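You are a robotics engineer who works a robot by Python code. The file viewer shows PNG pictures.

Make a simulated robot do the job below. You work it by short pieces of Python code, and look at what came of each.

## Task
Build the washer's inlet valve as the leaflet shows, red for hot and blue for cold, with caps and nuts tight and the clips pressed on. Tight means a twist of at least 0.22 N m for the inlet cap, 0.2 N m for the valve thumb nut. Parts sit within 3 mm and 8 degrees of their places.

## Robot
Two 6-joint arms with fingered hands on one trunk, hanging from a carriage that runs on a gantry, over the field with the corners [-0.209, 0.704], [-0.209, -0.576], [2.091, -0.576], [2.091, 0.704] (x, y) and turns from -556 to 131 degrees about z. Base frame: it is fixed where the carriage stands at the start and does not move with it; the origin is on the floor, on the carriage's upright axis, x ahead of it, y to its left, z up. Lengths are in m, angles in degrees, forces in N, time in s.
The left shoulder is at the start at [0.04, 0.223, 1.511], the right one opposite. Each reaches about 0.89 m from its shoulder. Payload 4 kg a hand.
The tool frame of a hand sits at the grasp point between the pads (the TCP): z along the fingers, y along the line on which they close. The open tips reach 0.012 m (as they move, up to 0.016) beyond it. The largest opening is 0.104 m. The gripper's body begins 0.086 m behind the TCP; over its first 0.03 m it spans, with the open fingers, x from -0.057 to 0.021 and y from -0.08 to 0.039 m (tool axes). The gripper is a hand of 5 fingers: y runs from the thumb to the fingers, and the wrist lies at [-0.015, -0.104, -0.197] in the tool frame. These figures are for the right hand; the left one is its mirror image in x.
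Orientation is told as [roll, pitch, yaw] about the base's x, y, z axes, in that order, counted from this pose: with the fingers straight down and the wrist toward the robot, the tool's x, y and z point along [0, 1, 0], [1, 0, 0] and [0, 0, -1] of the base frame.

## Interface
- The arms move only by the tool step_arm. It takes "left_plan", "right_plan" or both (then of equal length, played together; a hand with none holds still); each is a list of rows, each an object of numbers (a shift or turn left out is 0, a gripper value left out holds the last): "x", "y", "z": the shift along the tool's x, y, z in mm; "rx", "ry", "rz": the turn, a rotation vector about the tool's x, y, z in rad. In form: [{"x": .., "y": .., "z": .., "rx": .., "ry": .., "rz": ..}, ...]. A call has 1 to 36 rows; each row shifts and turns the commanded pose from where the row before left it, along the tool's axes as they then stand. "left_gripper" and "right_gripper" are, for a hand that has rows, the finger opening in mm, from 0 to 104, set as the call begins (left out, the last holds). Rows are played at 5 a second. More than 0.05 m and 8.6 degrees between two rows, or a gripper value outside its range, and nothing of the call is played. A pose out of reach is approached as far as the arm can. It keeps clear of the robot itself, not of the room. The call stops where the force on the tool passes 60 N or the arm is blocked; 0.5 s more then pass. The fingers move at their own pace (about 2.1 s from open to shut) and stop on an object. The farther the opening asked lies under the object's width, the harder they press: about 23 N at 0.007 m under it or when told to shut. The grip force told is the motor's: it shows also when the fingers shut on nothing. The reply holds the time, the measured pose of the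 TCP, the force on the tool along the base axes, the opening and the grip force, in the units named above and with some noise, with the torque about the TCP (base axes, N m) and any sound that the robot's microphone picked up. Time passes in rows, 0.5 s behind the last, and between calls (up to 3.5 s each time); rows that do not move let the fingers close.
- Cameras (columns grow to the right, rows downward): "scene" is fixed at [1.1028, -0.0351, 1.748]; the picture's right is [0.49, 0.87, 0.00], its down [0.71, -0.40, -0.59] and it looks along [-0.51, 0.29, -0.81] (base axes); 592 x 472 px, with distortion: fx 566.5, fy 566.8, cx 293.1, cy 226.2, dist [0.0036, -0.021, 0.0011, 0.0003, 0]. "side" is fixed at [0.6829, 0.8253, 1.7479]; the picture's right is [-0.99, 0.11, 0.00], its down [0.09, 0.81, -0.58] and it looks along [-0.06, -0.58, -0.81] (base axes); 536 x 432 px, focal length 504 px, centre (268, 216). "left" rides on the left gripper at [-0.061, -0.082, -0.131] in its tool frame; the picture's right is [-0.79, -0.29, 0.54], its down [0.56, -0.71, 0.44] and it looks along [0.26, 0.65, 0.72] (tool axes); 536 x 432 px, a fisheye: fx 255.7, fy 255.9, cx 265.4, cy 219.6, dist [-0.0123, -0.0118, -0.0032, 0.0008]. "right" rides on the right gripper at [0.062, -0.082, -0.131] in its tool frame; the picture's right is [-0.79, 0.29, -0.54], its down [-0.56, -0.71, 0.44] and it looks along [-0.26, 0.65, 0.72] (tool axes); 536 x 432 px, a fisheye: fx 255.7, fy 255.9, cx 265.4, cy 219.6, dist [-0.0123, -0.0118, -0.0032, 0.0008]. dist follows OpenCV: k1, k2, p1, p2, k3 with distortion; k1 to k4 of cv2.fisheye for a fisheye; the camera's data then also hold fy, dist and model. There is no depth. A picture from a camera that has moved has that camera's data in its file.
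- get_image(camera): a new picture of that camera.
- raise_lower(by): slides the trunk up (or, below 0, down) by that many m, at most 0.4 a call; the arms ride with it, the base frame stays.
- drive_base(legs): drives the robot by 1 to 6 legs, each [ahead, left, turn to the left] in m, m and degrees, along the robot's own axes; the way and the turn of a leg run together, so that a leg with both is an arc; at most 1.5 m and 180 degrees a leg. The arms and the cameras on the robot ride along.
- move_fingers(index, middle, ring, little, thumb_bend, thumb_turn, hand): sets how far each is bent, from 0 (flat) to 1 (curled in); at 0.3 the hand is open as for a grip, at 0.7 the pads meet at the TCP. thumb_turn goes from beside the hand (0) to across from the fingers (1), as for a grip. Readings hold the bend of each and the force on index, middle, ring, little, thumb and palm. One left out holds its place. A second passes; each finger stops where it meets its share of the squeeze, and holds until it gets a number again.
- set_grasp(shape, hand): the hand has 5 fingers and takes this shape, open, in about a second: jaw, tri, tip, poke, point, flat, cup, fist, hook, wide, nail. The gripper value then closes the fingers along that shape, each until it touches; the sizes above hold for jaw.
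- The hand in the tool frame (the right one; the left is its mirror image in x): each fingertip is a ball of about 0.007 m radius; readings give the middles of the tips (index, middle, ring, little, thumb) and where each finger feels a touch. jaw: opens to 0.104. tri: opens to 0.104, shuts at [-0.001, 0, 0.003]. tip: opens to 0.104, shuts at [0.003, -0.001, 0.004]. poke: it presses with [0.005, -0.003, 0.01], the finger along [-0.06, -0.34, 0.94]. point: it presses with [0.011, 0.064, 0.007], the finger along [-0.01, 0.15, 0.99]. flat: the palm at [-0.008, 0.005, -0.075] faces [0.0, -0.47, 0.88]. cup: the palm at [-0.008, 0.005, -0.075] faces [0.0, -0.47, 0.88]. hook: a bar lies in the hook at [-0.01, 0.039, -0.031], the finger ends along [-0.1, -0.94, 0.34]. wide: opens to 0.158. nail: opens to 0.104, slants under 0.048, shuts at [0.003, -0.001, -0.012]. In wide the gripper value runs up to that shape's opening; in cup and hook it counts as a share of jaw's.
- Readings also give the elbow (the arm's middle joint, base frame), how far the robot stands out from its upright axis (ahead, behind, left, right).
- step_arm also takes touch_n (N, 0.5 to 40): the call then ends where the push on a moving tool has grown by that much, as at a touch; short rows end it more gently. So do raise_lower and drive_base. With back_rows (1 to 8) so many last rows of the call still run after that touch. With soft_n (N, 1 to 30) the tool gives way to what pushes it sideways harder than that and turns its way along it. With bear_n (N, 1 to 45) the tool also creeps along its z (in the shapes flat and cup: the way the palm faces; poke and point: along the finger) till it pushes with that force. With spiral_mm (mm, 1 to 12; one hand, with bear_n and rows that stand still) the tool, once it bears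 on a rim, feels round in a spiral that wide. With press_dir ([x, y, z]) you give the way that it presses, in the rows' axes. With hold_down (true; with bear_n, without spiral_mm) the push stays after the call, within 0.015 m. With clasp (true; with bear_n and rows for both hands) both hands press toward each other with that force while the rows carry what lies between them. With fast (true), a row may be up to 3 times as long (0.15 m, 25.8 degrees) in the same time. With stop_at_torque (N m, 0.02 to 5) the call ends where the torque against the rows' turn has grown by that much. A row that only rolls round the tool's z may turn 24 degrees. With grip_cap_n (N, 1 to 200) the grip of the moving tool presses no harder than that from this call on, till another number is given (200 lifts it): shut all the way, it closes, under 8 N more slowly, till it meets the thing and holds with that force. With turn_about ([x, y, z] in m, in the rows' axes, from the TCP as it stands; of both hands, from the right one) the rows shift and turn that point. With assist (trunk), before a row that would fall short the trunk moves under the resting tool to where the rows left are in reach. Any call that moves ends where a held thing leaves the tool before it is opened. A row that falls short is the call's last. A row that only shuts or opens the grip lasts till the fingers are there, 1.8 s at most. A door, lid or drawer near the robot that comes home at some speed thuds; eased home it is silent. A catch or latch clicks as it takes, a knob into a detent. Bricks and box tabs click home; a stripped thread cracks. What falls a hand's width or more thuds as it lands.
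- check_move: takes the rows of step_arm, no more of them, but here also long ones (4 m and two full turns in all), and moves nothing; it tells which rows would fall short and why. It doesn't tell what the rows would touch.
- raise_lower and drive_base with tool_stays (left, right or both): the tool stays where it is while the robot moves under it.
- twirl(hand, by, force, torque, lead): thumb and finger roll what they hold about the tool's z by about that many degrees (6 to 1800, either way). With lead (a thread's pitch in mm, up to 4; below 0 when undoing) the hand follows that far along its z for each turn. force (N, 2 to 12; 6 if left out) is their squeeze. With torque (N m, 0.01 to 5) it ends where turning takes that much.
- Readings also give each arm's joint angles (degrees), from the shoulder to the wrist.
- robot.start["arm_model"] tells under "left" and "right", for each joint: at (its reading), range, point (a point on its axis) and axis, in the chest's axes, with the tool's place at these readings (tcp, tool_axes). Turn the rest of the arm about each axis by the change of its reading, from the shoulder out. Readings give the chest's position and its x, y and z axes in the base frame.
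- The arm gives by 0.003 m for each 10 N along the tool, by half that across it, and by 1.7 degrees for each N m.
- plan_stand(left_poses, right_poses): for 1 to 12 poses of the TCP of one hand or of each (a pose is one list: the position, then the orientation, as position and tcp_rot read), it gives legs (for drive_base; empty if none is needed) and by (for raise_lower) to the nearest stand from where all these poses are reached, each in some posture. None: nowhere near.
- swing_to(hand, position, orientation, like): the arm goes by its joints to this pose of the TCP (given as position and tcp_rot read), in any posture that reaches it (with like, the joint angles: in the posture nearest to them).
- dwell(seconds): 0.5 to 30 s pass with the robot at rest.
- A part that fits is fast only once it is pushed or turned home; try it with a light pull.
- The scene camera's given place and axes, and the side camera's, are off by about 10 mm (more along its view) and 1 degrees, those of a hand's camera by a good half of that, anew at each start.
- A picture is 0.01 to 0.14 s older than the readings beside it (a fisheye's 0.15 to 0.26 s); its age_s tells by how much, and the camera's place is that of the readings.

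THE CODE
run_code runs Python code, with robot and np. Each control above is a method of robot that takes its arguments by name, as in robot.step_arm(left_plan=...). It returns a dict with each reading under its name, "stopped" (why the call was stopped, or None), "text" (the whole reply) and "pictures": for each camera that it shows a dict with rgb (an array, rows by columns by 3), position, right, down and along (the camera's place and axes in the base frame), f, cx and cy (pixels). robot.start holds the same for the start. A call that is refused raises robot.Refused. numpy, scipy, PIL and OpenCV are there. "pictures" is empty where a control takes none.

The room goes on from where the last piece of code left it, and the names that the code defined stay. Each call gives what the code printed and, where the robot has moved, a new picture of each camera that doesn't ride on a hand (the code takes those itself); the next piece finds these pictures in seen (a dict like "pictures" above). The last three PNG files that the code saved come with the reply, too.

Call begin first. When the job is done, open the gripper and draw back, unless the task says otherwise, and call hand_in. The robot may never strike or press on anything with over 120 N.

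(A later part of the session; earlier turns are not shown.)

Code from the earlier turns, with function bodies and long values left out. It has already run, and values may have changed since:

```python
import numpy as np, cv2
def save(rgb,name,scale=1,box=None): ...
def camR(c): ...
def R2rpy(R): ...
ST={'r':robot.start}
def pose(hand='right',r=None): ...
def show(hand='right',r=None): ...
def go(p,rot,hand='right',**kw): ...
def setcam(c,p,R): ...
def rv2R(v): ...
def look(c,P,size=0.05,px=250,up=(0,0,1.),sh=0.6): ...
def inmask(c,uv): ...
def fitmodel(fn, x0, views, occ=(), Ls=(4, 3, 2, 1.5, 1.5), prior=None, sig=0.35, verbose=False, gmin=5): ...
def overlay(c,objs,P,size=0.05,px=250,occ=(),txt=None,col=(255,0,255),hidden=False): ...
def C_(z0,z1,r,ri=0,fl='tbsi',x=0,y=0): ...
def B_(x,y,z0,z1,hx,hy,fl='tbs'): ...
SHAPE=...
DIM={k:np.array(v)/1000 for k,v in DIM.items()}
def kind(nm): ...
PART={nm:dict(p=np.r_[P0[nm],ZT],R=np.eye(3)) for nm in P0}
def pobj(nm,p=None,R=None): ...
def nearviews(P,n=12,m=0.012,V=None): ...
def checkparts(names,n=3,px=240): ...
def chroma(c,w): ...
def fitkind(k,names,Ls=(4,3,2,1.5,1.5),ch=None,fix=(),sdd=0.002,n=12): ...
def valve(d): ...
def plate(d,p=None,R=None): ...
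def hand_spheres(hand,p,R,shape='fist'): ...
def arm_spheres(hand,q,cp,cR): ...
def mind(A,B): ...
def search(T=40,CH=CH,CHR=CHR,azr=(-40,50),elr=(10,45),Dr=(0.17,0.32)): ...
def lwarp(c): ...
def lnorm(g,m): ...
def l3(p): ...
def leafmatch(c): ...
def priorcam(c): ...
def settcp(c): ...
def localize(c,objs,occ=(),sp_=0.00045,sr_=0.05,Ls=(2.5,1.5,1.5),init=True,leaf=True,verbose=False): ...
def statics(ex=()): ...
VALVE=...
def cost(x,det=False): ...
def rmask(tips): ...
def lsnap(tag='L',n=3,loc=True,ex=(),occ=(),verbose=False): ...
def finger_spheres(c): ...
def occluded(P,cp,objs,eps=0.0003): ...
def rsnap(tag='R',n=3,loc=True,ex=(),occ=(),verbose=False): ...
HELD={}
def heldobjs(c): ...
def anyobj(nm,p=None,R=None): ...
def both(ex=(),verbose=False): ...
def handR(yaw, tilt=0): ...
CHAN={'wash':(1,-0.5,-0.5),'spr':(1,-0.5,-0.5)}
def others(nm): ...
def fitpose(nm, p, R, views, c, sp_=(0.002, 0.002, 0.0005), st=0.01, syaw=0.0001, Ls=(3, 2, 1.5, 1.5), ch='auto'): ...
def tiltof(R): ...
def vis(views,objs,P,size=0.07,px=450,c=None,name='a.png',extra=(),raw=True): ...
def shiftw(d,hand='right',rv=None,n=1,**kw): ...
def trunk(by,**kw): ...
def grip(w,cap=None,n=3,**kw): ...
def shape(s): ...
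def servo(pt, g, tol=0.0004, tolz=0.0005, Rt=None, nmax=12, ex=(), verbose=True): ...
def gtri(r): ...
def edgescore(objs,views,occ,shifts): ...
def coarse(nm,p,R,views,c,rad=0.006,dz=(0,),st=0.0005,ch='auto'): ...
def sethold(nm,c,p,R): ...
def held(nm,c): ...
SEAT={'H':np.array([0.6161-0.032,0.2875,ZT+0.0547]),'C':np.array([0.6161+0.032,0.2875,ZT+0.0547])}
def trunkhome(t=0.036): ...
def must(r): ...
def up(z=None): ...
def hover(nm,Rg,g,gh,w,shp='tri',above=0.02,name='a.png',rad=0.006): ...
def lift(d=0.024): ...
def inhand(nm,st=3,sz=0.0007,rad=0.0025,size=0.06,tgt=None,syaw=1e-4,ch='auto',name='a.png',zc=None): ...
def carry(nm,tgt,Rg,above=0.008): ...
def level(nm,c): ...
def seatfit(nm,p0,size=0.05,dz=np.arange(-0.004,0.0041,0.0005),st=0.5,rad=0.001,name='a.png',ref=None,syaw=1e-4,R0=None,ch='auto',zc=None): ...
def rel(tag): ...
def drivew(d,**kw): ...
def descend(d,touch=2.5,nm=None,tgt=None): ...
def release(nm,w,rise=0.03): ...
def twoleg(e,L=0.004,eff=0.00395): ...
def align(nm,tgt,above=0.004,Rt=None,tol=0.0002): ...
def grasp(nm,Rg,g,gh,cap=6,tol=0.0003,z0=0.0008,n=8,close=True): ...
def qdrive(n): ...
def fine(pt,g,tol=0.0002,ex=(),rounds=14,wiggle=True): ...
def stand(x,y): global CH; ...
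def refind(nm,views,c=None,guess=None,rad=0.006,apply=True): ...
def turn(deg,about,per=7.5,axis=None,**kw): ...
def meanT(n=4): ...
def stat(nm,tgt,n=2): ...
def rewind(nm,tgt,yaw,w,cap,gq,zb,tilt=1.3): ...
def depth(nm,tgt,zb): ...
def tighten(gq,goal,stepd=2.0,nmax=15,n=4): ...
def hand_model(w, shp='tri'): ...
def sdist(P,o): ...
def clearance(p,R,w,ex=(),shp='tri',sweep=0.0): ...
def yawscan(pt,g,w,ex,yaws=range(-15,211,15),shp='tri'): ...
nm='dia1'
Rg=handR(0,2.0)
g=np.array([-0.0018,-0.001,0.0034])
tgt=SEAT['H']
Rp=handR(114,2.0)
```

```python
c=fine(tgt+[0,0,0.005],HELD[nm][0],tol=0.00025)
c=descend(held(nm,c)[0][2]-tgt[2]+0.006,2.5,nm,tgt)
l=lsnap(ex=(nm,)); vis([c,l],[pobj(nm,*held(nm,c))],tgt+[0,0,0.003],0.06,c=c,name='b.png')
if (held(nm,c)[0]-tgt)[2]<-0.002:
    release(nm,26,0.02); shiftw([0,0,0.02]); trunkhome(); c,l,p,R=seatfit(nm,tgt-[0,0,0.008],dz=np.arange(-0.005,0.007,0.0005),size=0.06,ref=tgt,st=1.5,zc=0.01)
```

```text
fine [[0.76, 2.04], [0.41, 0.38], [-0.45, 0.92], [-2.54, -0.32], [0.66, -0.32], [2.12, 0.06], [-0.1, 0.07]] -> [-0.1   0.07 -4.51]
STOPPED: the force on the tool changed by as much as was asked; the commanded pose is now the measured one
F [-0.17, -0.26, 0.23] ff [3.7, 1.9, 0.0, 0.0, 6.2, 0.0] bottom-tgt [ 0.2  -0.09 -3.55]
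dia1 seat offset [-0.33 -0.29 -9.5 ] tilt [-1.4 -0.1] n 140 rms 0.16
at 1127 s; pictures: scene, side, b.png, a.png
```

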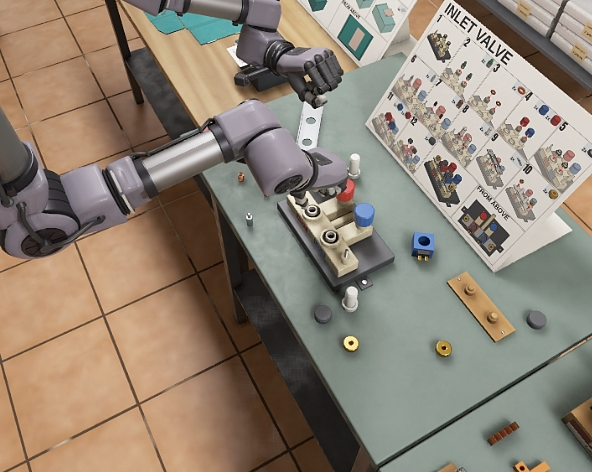

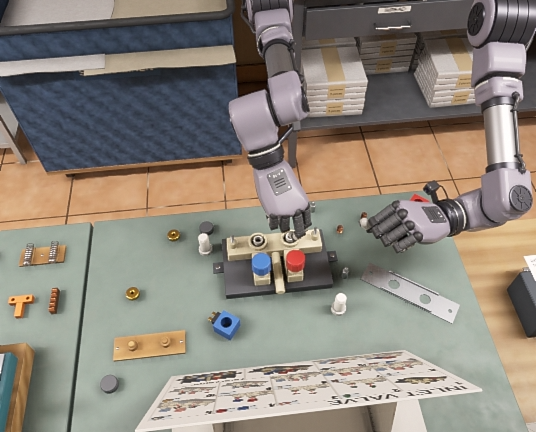

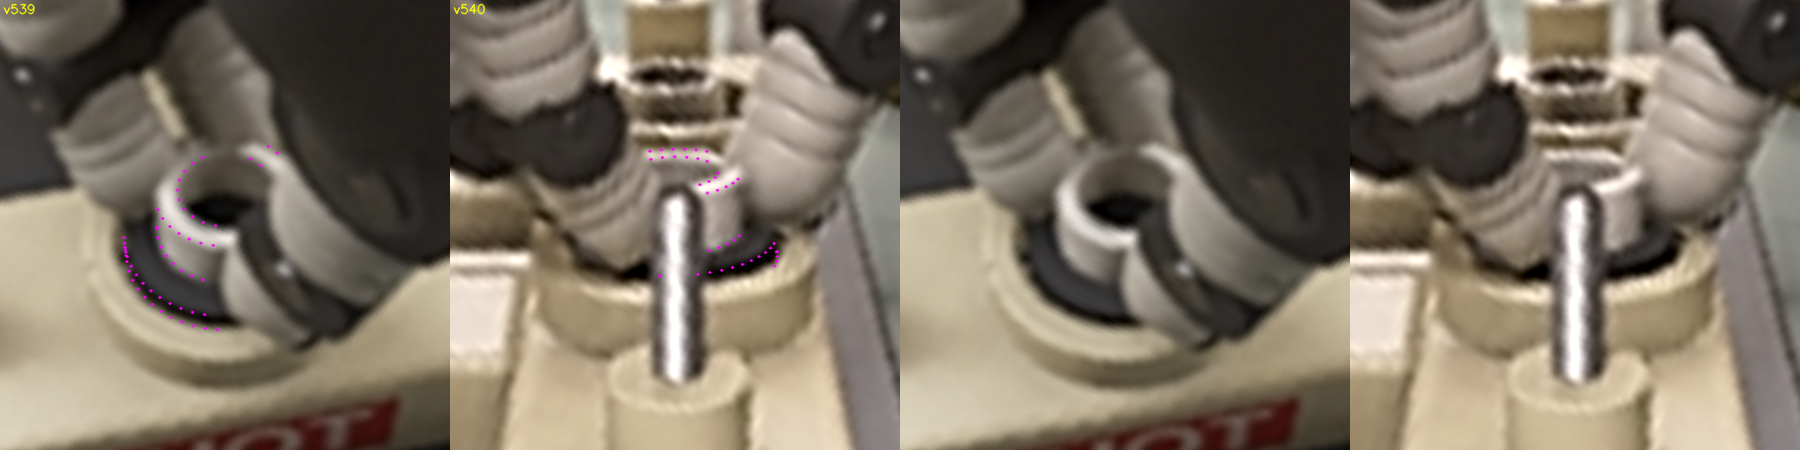

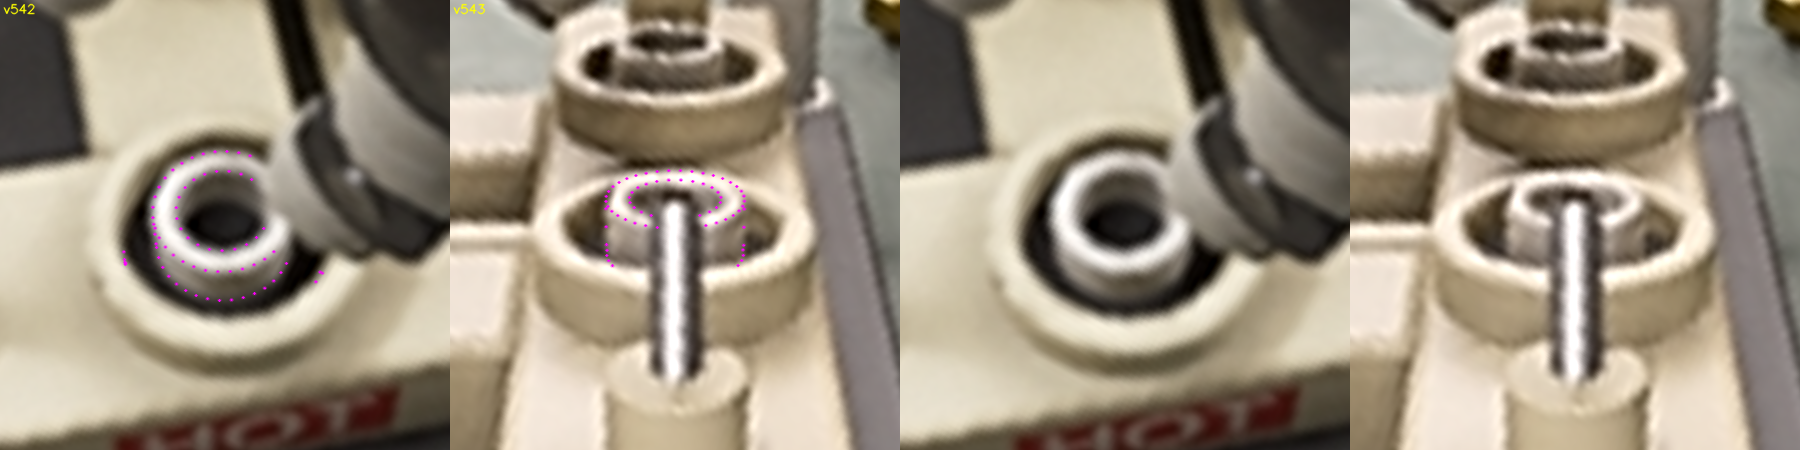

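```python
up(); stand(0.36,-0.13); must(go([0.66,0.28,0.985],handR(120,0))); c,l=both(); c2,l2=c,l
must(go([0.64,0.32,0.985],handR(85,0))); c,l=both()
COL={}
for n_,k_ in (('dia1','H'),('dia2','C')):
    p,R,inf=fitpose(n_,PART[n_]['p'],np.eye(3),[c,l,c2],c,sp_=(0.001,0.001,0.001),Ls=(1.5,1.5)); PART[n_]['p']=p; PART[n_]['R']=np.eye(3); COL[k_]=p+[0,0,0.014]; print(n_,np.round((p-SEAT[k_])*1000,2),inf['n'],inf['rms'])
stand(0.25,-0.2); nm='plg2'; Rg=handR(105,3.0); g=np.array([-0.0015,0.001,0.0034])
c,l,inf=hover(nm,Rg,g,0.0195,26,'tri',above=0.03,name='b.png'); show()
```

```text
dia1 [-0.64 -0.18 -9.55] 287 0.19623731234067948
dia2 [-0.29  0.34 -9.67] 278 0.21322299110500292
plg2 at [0.52   0.1893] moved [-0.15 -0.03] n 48 rms 0.37
right p [0.517, 0.187, 0.9147] rot [0.1, -3.0, 105.0] F [0.3, -0.9, 1.4] T [-0.01, -0.01, 0.01] w 0.0264 gf 0.1 ff [0.0, 0.0, 0.1, 0.1, 0.0, 0.0] q [-15.9, 5.3, 0.0, 101.6, 17.5, -47.2, -19.3]
at 1138 s; pictures: scene, side, b.png
```

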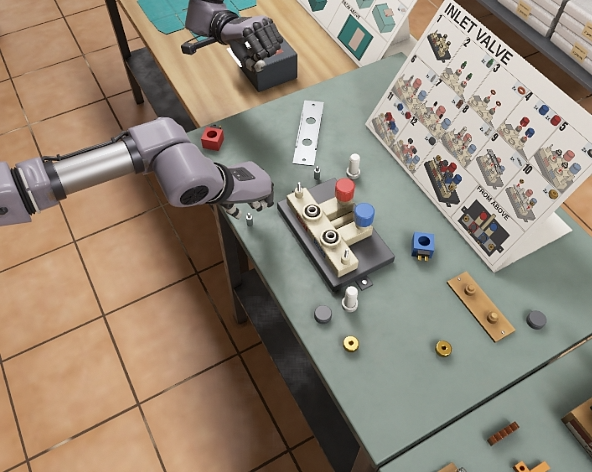

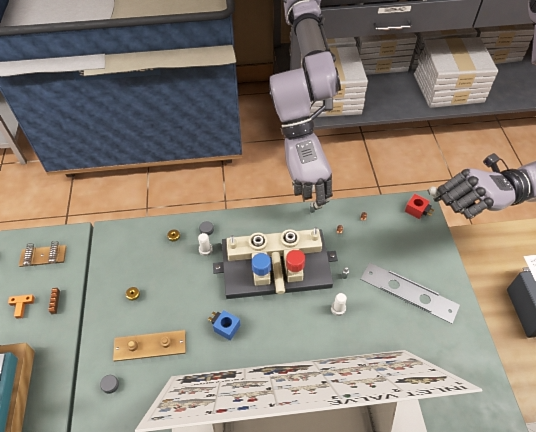

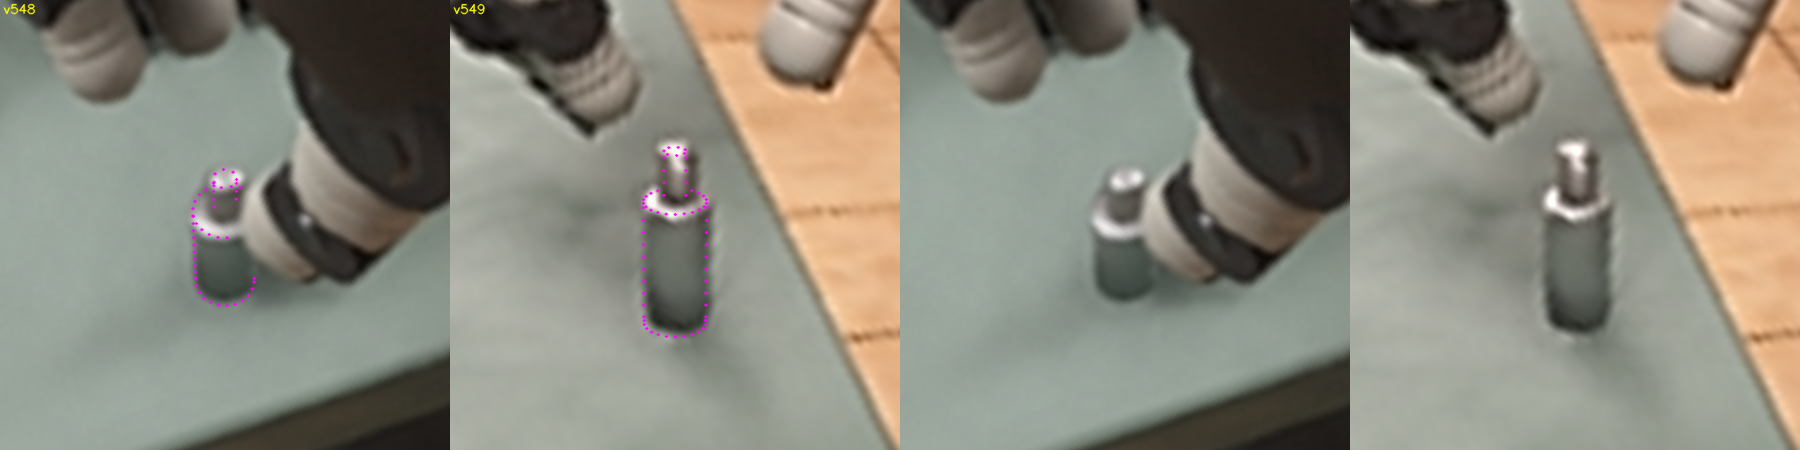

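```python
SHAPE['plg']=lambda d:[C_(0.0013,d[0],d[1]),C_(d[0],d[2],d[3],0,'ts')]; DIM['plg']=np.array([24.2,5.6,33.8,2.9])/1000
grasp(nm,Rg,g,0.0195,cap=6,z0=0.0); lift()
stand(0.385,-0.118)
tgt=COL['C']; Rp=handR(105,3.0)
carry(nm,tgt,Rp,0.007); c,l,p,R=inhand(nm,st=2,tgt=tgt,size=0.06,zc=0.008,rad=0.002); print(HELD[nm][0])
```

```text
fine [[-0.7, -0.08], [-0.64, 0.11], [0.33, 0.07]] -> [ 0.33  0.07 -2.44]
right p [0.5176, 0.1876, 0.8837] rot [0.1, -3.0, 105.0] F [0.3, -0.5, 0.4] T [-0.02, 0.07, 0.02] w 0.002 gf 5.9 ff [3.3, 3.4, 0.0, 0.0, 6.2, 0.1] q [-14.5, 5.2, 0.0, 95.3, 19.1, -42.6, -21.7]
grasp pt err [ 0.46  0.04 -0.32]
right p [0.5193, 0.1865, 0.9994] rot [0.1, -3.0, 105.0] F [-0.6, 0.4, 0.5] T [-0.04, 0.02, -0.02] w 0.002 gf 6.5 ff [3.4, 3.5, 0.0, 0.0, 6.2, 0.0] q [-17.6, 7.9, 0.0, 118.1, 16.0, -61.1, -12.8]
inhand d [ 1.58 -1.29 -0.52] tilt [0.7 0.3] sd [0.43 0.2  0.22 0.81 1.5  0.  ] n 44 rms 0.17 to tgt [5.21 1.43 7.38]
[-0.0032 -0.0018  0.0236]
at 1155 s; pictures: scene, side, a.png
```

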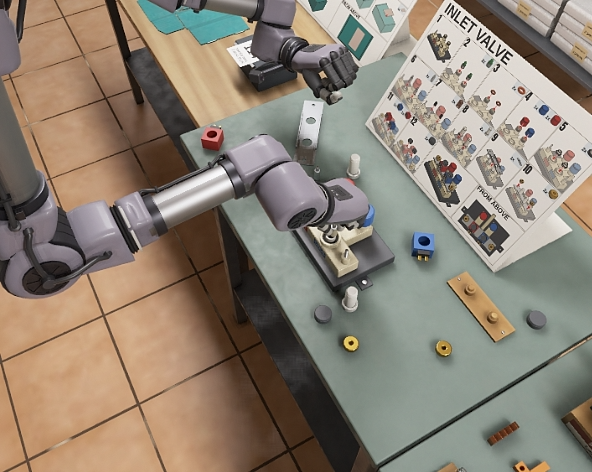

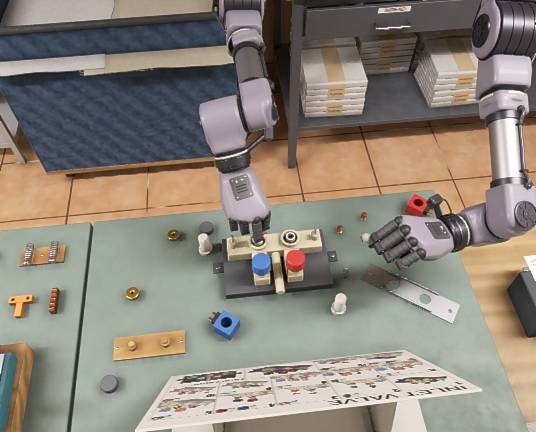

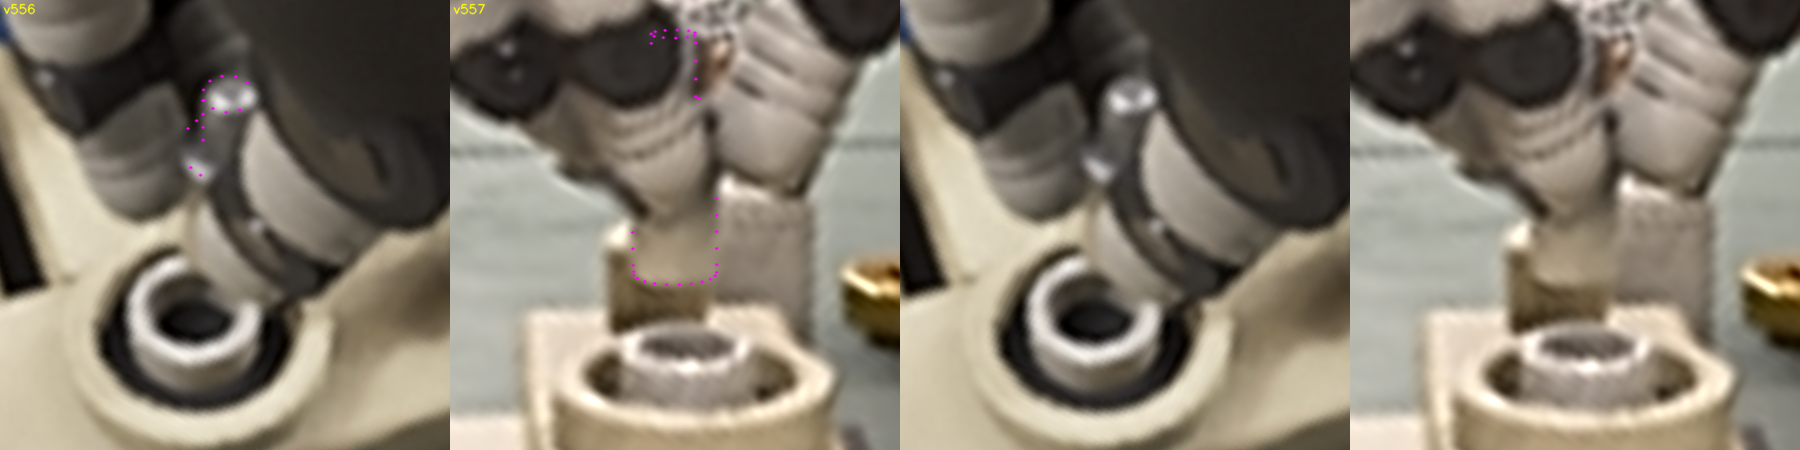

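```python
lib16=r'''
def toolview(v,c):
    d=dict(v); setcam(d,c['R'].T@(v['position']-c['p']),c['R'].T@camR(v)); return d
def toolobj(o,c):
    d=dict(o); d['p']=c['R'].T@(o['p']-c['p']); d['R']=c['R'].T@o['R']
    if 'spheres' in o: d=dict(o); d['spheres']=((o['spheres'][0]-c['p'])@c['R'],o['spheres'][1])
    return d
def multiview(nm,pt,yaws,tilt):
    MV=[]
    for y in yaws:
        R=handR(y,tilt); t=np.array(pt)-R@HELD[nm][0]; cl_=clearance(t,R,ST['r']['right_width']*1000)
        if cl_[0]<6: print('skip',y,cl_); continue
        if go(t,R) is None: continue
        MV.append(both())
    return MV
def mvfit(nm,MV,st=2,sz=0.0006,rad=0.0015,ch=None,size=0.05,zc=0.012,useR=True,name='a.png'):
    p0,R0h=HELD[nm]; vs=[]
    for c,l in MV:
        for v in ([l,c] if useR and c is MV[0][0] else [l]):
            d=toolview(chroma(v,ch) if ch else v,c); d['occ']=[toolobj(o,c) for o in others(nm)+[finger_spheres(c)]]; d['c']=c; d['src']=v; vs.append(d)
    if rad:
        a=np.arange(-rad,rad+1e-9,0.0003); S=np.array([(x,y,z) for x in a for y in a for z in (-0.0006,0,0.0006)])
        s=sum(edgescore([anyobj(nm,p0,R0h)],[v],v['occ'],S) for v in vs); p0=p0+S[s.argmax()]
    m=np.array([0,0,max(q[4] for q in anyobj(nm)['prims'])/2]); K=0.02
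    def pr(x): Rn=rv2R(x[3:]/K)@R0h; return p0+R0h@m+x[:3]-Rn@m,Rn
    x,inf=fitmodel(lambda x,v:[anyobj(nm,*pr(x))],np.zeros(6),vs,lambda v:v['occ'],(1.5,1.2,1.2),prior=np.r_[0.001,0.001,sz,np.radians([st,st,1e-4])*K])
    p,R=pr(x); c=MV[-1][0]
    print('tool pose',np.round(p*1000,2),'was',np.round(HELD[nm][0]*1000,2),'world tilt',tiltof(c['R']@R),'sd',np.round(np.r_[inf['sd'][:3]*1000,np.degrees(inf['sd'][3:5]/K)],2),'n',inf['n'],'rms',round(inf['rms'],2))
    HELD[nm]=(p,R); A=[];B=[]
    for v in vs:
        c=v['c']; pw,Rw=held(nm,c); A.append(overlay(v['src'],[anyobj(nm,pw,Rw)],pw+[0,0,zc],size,340,occ=[finger_spheres(c),VALVE])); B.append(look(v['src'],pw+[0,0,zc],size,340)[0])
    save(np.vstack([np.hstack(A),np.hstack(B)]),name)
'''
open('lib16.py','w').write(lib16); exec(lib16)
shiftw([0,0,0.02])
MV=multiview(nm,[0.66,0.275,0.952],(60,90,130,175),3.0)
mvfit(nm,MV)
```

```text
tool pose [-2.86 -1.68 23.02] was [-3.19 -1.82 23.62] world tilt [1.9 0.7] sd [0.15 0.14 0.13 0.63 0.64] n 125 rms 0.21
at 1164 s; pictures: scene, side, a.png
```

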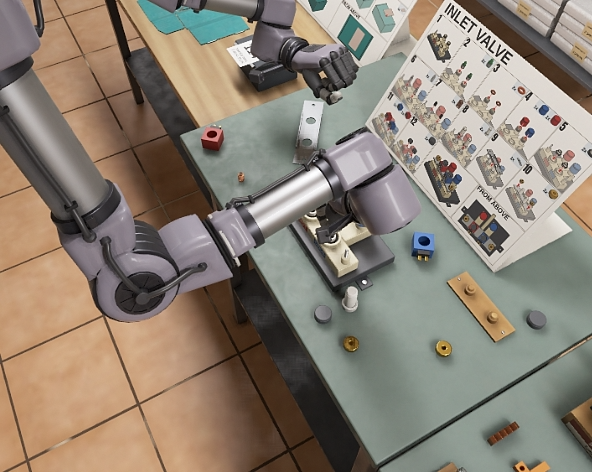

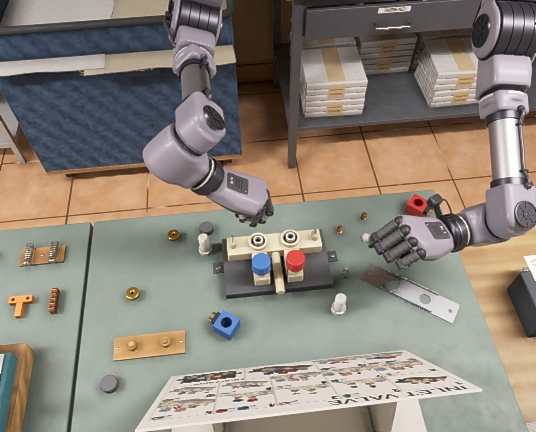

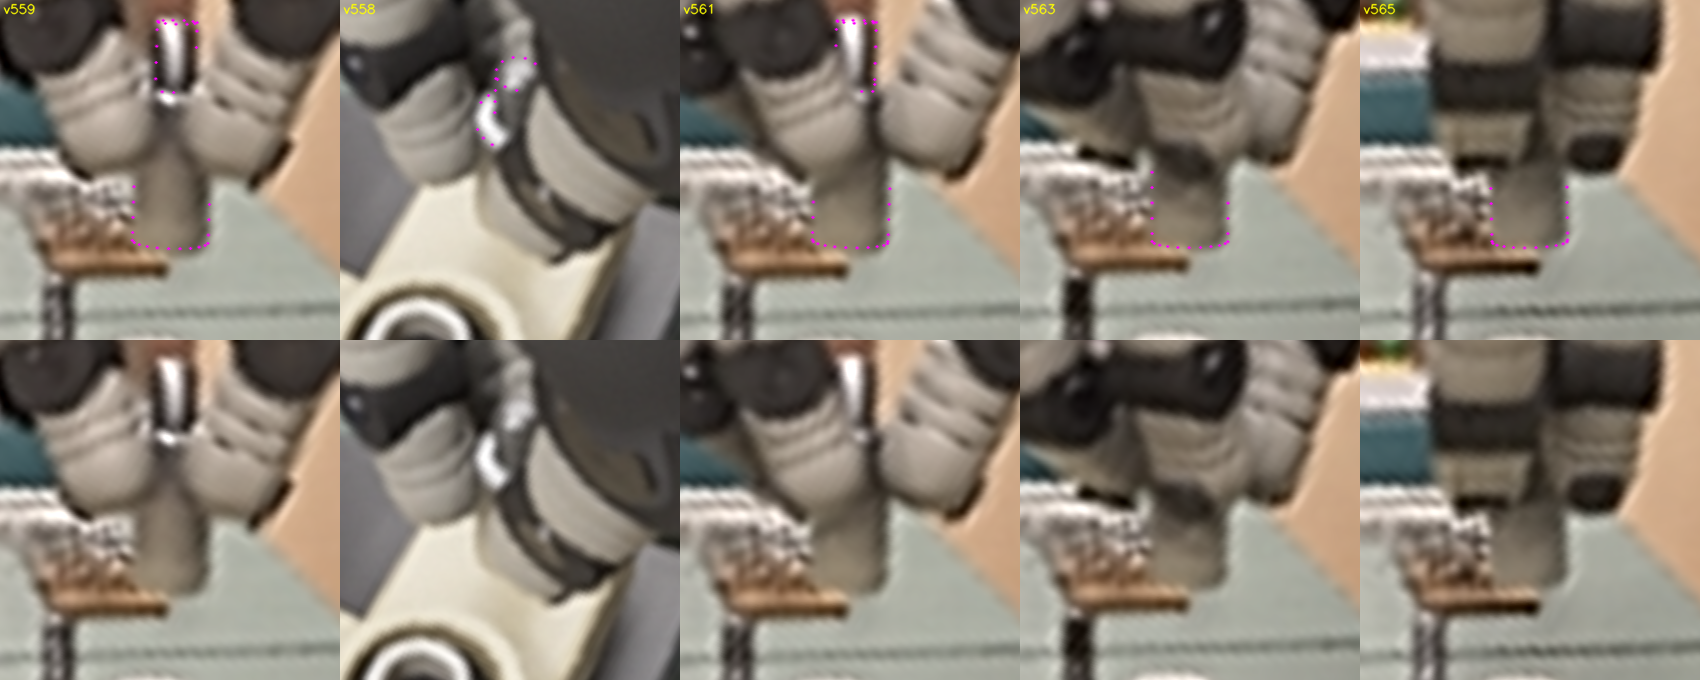

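```python
def levelR(nm,yaw):
    R=handR(yaw,3); z=(R@HELD[nm][1])[:,2]; a=np.cross(z,[0,0,1]); return rv2R(a/max(np.linalg.norm(a),1e-9)*np.arcsin(np.linalg.norm(a)))@R
def insert(nm,tgt,yaw,deep,above=0.005,tol=0.0002,touch=2,size=0.06,zc=0.008,name='b.png'):
    Rp=levelR(nm,yaw); print('rpy',np.round(R2rpy(Rp),1)); t=tgt-Rp@HELD[nm][0]; p,_=pose()
    must(go([t[0],t[1],max(p[2],t[2]+above)],Rp)); must(go(t+[0,0,above],Rp))
    c=fine(tgt+[0,0,above],HELD[nm][0],tol=tol)
    c=descend(held(nm,c)[0][2]-tgt[2]+deep,touch,nm,tgt)
    l=lsnap(ex=(nm,)); vis([c,l],[anyobj(nm,*held(nm,c))],tgt+[0,0,zc],size,c=c,name=name); return c,(held(nm,c)[0]-tgt)[2]
c,d=insert(nm,tgt,95,0.0105)
```

```text
rpy [-1.2 -1.3 95. ]
fine [[1.2, 0.63], [1.17, 0.61], [2.02, 0.08], [1.07, 0.12], [0.07, 0.13]] -> [0.07 0.13 0.04]
STOPPED: the force on the tool changed by as much as was asked; the commanded pose is now the measured one
F [-0.63, -0.01, 0.63] ff [2.8, 4.3, 0.0, 0.0, 5.1, 0.0] bottom-tgt [ 0.11  0.18 -8.56]
at 1175 s; pictures: scene, side, b.png
```

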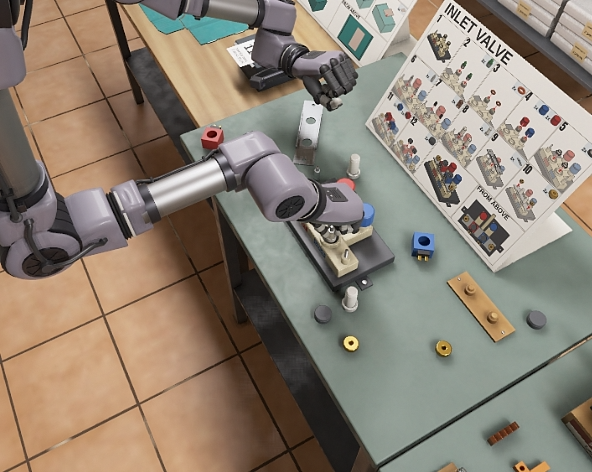

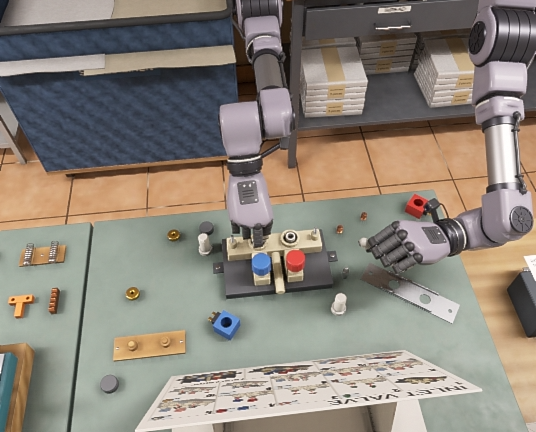

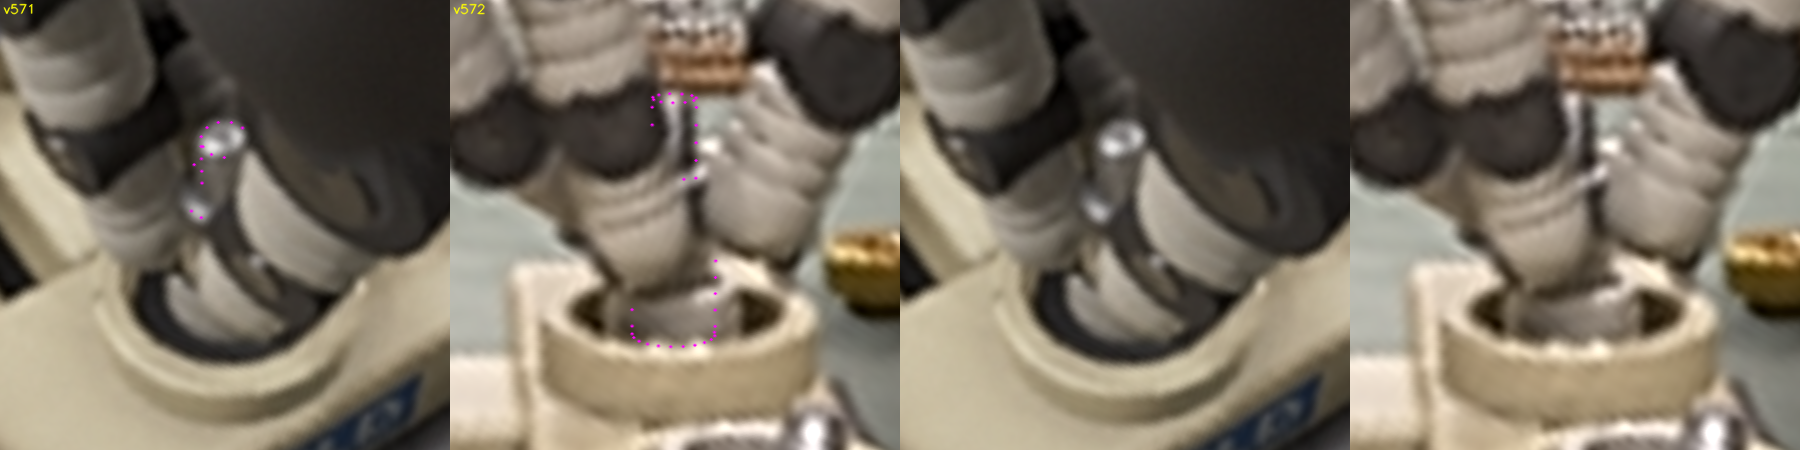

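```python
release(nm,26,0.02); shiftw([0,0,0.02]); trunkhome(); c,l,p,R=seatfit(nm,tgt-[0,0,0.0086],dz=(-0.001,0,0.001),size=0.06,ref=tgt,st=2,zc=0.018)
up(); stand(0.20,-0.13); nm='plg1'; Rg=handR(78,2.0); g=np.array([-0.0024,0.0,0.0034])
c,l,inf=hover(nm,Rg,g,0.0205,24,'tri',above=0.03,name='b.png'); show()
```

```text
plg2 seat offset [ 0.24  0.43 -7.67] tilt [ 0.  -0.4] n 86 rms 0.43
plg1 at [0.4822 0.3581] moved [-0.17  0.09] n 47 rms 0.31
right p [0.4821, 0.3582, 0.9123] rot [0.1, -2.1, 78.1] F [-0.6, 0.2, 0.1] T [-0.01, 0.01, 0.01] w 0.0236 gf 0.1 ff [0.0, 0.0, 0.0, 0.0, 0.0, 0.1] q [0.6, -1.4, 0.0, 81.4, -12.0, -43.9, 17.0]
at 1187 s; pictures: scene, side, a.png, b.png
```

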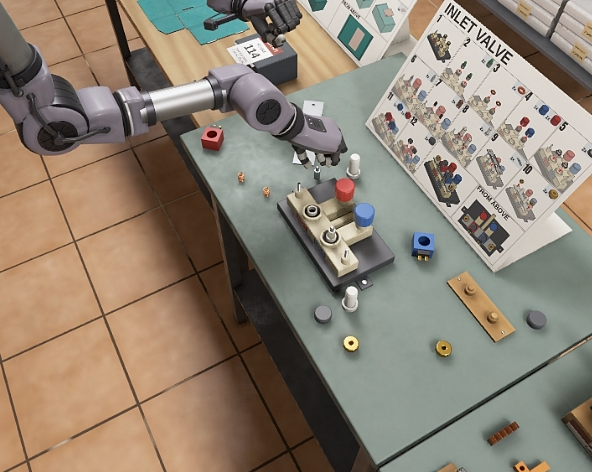

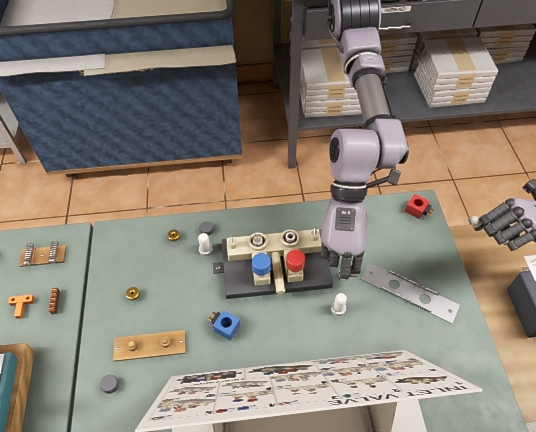

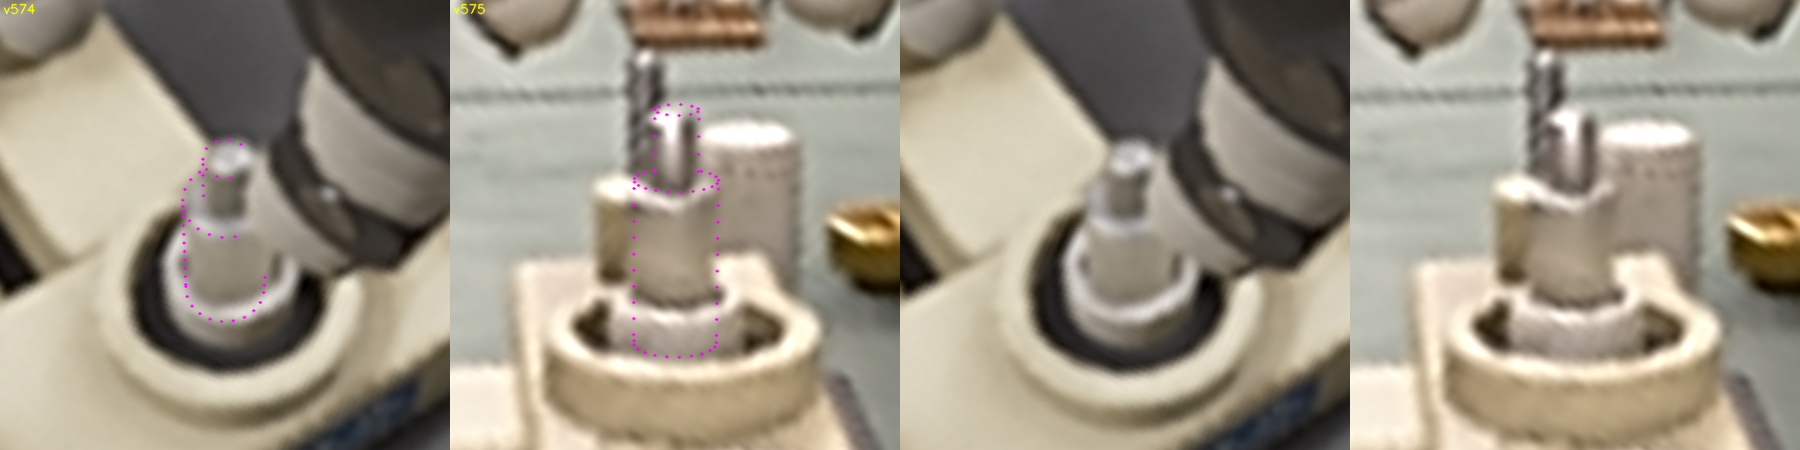

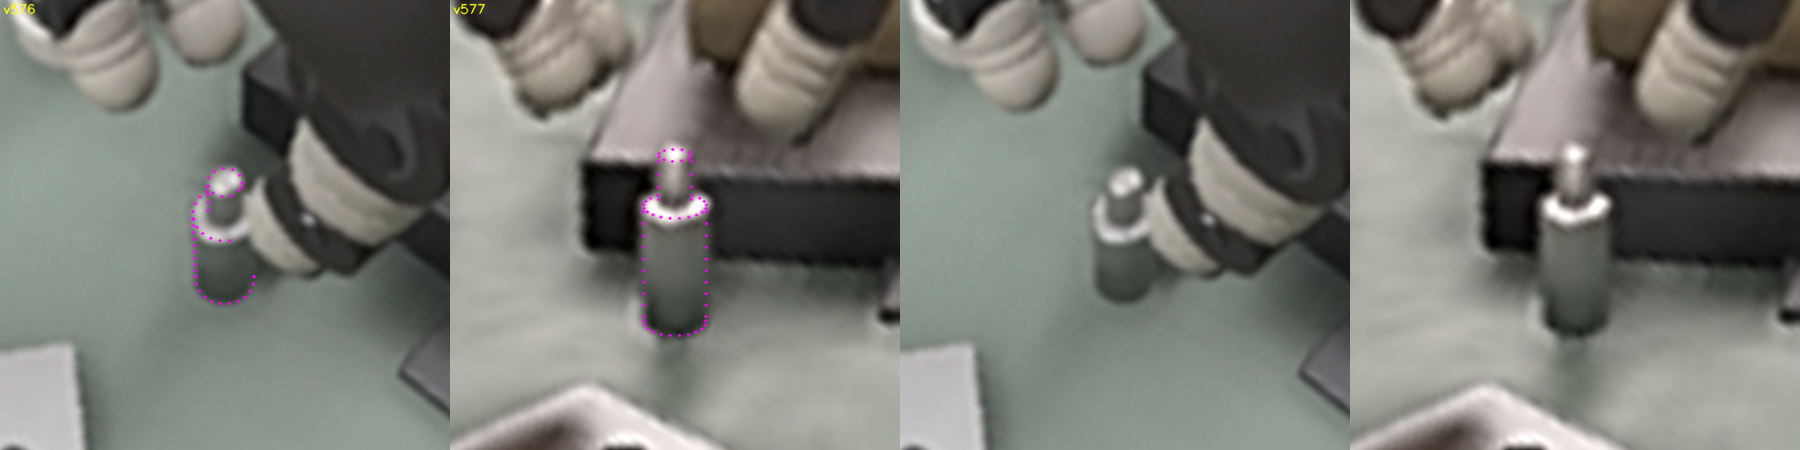

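```python
import types
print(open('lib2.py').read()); 
np.set_printoptions(precision=4,suppress=True,linewidth=200)
for k,v in DIM.items(): print(k,v)
for n in ['plg1','spr1','tube1','nut1','coilR','clip1','plate']:
    print(n,[tuple(np.round(x*1000,1).item() if not isinstance(x,str) and x is not None else x for x in q) for q in anyobj(n)['prims']])
print(CHAN)
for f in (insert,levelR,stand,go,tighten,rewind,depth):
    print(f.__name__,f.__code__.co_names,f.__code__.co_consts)
```

```text
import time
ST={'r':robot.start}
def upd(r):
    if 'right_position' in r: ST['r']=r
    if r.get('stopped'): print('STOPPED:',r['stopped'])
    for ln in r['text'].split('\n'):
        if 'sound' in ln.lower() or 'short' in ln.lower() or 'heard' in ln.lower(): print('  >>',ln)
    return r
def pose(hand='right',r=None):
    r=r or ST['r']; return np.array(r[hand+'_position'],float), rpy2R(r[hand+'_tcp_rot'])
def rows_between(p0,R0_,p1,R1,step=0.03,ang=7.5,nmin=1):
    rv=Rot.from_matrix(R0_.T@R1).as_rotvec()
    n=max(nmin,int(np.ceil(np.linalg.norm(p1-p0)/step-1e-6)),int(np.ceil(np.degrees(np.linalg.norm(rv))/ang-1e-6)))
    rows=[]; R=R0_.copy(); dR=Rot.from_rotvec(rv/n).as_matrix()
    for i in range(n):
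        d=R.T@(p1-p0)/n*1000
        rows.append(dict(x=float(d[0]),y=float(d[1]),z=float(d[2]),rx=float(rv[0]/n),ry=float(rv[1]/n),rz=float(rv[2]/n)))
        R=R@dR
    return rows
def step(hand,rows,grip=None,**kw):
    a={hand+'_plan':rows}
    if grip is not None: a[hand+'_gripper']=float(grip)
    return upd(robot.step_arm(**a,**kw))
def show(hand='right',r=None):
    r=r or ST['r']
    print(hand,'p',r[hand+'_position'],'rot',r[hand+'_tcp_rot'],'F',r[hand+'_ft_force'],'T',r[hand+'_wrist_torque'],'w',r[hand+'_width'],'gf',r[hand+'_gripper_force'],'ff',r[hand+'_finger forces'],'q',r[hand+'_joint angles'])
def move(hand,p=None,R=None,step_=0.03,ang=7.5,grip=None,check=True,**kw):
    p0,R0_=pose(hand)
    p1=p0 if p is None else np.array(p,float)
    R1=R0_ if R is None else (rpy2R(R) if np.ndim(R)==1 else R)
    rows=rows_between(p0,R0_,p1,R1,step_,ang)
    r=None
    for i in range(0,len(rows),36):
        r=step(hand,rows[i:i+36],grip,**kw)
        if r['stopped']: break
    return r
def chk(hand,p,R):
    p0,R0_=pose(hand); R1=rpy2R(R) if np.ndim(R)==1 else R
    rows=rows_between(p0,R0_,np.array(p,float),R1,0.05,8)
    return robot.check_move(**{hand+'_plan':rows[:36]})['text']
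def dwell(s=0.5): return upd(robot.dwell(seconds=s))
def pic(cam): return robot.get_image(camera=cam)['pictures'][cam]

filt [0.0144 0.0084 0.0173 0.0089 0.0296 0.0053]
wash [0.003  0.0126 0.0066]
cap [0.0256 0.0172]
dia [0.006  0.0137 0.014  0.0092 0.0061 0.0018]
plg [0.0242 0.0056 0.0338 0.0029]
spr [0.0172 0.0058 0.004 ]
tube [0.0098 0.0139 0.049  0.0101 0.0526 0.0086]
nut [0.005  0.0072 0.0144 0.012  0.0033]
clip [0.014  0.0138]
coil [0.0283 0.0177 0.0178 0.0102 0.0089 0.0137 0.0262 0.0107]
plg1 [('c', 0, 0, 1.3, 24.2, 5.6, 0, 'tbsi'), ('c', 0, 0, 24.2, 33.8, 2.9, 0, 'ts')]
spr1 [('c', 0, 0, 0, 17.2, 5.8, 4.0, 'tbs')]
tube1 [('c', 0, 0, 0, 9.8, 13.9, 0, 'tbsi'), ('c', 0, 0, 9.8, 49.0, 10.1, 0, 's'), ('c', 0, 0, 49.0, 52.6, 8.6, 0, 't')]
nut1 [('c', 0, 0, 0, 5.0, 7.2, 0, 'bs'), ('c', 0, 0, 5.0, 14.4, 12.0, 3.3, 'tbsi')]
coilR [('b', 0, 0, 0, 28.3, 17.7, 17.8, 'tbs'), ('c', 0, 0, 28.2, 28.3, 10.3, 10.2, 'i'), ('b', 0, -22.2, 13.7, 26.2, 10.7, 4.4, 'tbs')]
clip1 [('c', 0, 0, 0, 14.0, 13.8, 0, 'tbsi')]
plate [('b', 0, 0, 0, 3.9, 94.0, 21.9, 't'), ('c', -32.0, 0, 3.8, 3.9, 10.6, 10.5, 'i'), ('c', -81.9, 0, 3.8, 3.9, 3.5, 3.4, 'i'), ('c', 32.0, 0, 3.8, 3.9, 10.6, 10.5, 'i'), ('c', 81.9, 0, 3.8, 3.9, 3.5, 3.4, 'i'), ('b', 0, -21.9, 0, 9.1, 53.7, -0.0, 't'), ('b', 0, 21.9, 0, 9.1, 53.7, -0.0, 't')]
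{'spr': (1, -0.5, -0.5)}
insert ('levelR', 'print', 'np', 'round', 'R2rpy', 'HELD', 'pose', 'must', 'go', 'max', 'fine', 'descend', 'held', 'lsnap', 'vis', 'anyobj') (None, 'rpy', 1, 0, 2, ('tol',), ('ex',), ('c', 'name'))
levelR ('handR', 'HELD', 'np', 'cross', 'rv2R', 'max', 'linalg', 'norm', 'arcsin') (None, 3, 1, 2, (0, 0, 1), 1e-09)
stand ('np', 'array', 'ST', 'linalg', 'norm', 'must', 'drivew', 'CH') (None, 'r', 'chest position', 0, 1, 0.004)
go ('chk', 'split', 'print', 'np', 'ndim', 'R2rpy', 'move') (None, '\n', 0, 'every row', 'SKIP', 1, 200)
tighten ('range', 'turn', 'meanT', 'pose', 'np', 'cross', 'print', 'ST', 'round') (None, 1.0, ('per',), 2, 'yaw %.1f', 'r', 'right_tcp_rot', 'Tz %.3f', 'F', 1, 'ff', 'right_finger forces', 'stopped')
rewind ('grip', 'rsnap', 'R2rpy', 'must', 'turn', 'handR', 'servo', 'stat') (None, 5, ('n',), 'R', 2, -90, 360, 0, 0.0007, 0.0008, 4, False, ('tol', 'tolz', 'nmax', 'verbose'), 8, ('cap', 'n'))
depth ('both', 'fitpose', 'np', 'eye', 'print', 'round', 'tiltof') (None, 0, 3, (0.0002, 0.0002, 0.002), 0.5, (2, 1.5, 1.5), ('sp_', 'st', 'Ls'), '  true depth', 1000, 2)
at 1187 s; pictures: none, as the robot has not moved
```

```python
print(nm,PART[nm]['p'],PART['plg2']['p'],COL,ST['r']['trunk travel left (down, up)'])
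c=grasp(nm,Rg,g,0.0205,cap=6,z0=0.0); lift()
c,l=both(); p,R=held(nm,c)
vis([c,l],[anyobj(nm,p,R)],p+[0,0,0.015],0.08,c=c)
```

```text
plg1 [0.4824 0.358  0.86  ] [0.648  0.2883 0.9114] {'H': array([0.5835, 0.2873, 0.9191]), 'C': array([0.6478, 0.2878, 0.919 ])} [-0.764, 0.036]
fine [[1.41, 0.86], [0.44, 0.04]] -> [ 0.44  0.04 -2.71]
right p [0.4797, 0.3591, 0.8853] rot [0.1, -2.1, 78.1] F [0.1, 0.7, 0.7] T [0.02, 0.01, 0.0] w 0.0016 gf 4.1 ff [1.9, 3.5, 0.0, 0.0, 5.1, 0.0] q [1.5, -1.6, 0.0, 75.2, -13.7, -38.8, 18.9]
grasp pt err [ 0.44 -0.03 -0.22]
right p [0.4797, 0.3608, 1.0017] rot [0.1, -2.1, 78.0] F [-0.8, -1.3, 0.6] T [0.01, 0.01, 0.01] w 0.0016 gf 4.0 ff [1.9, 3.5, 0.1, 0.1, 5.0, 0.0] q [0.0, -2.5, 0.0, 99.4, -10.5, -61.0, 12.7]
at 1199 s; pictures: scene, side, a.png
```

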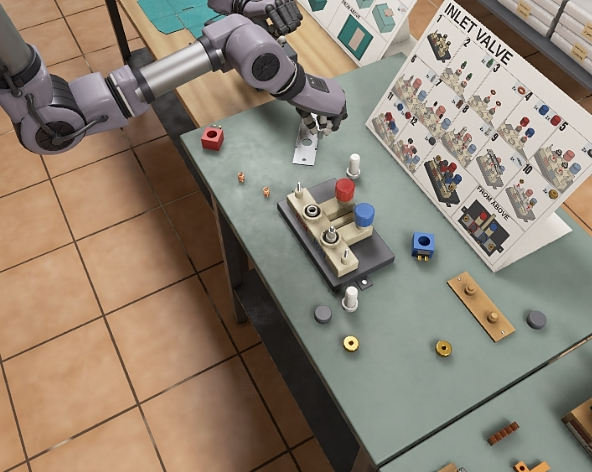

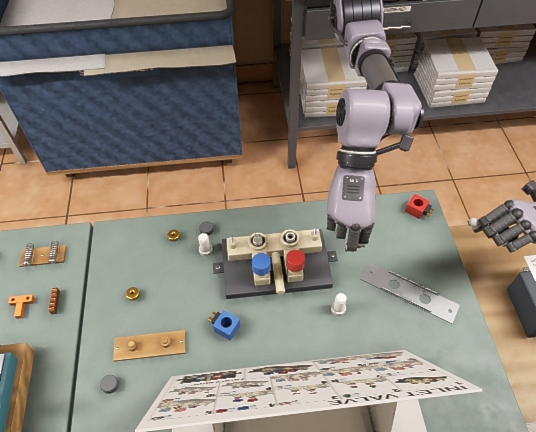

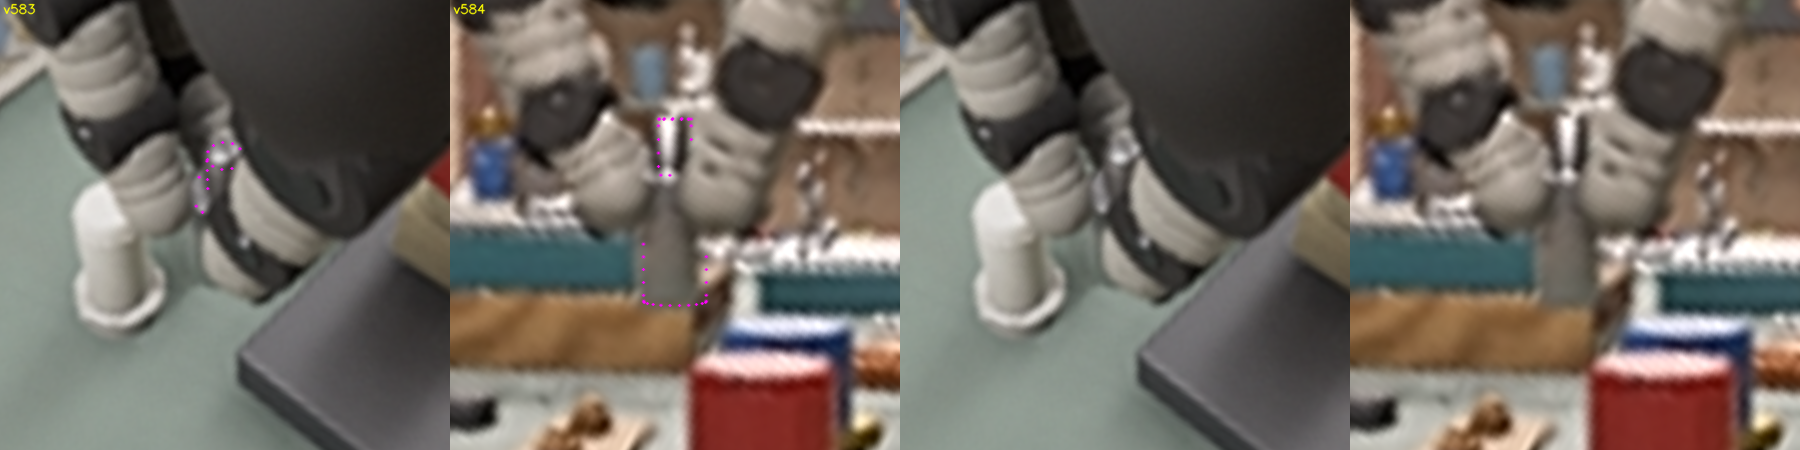

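```python
stand(0.385,-0.118)
MV=multiview(nm,[0.66,0.275,0.962],(60,90,130,175),3.0); mvfit(nm,MV)
```

```text
tool pose [-2.28  0.92 24.42] was [-2.89 -0.73 24.1 ] world tilt [3.3 0.6] sd [0.16 0.13 0.15 0.6  0.72] n 137 rms 0.31
at 1210 s; pictures: scene, side, a.png
```

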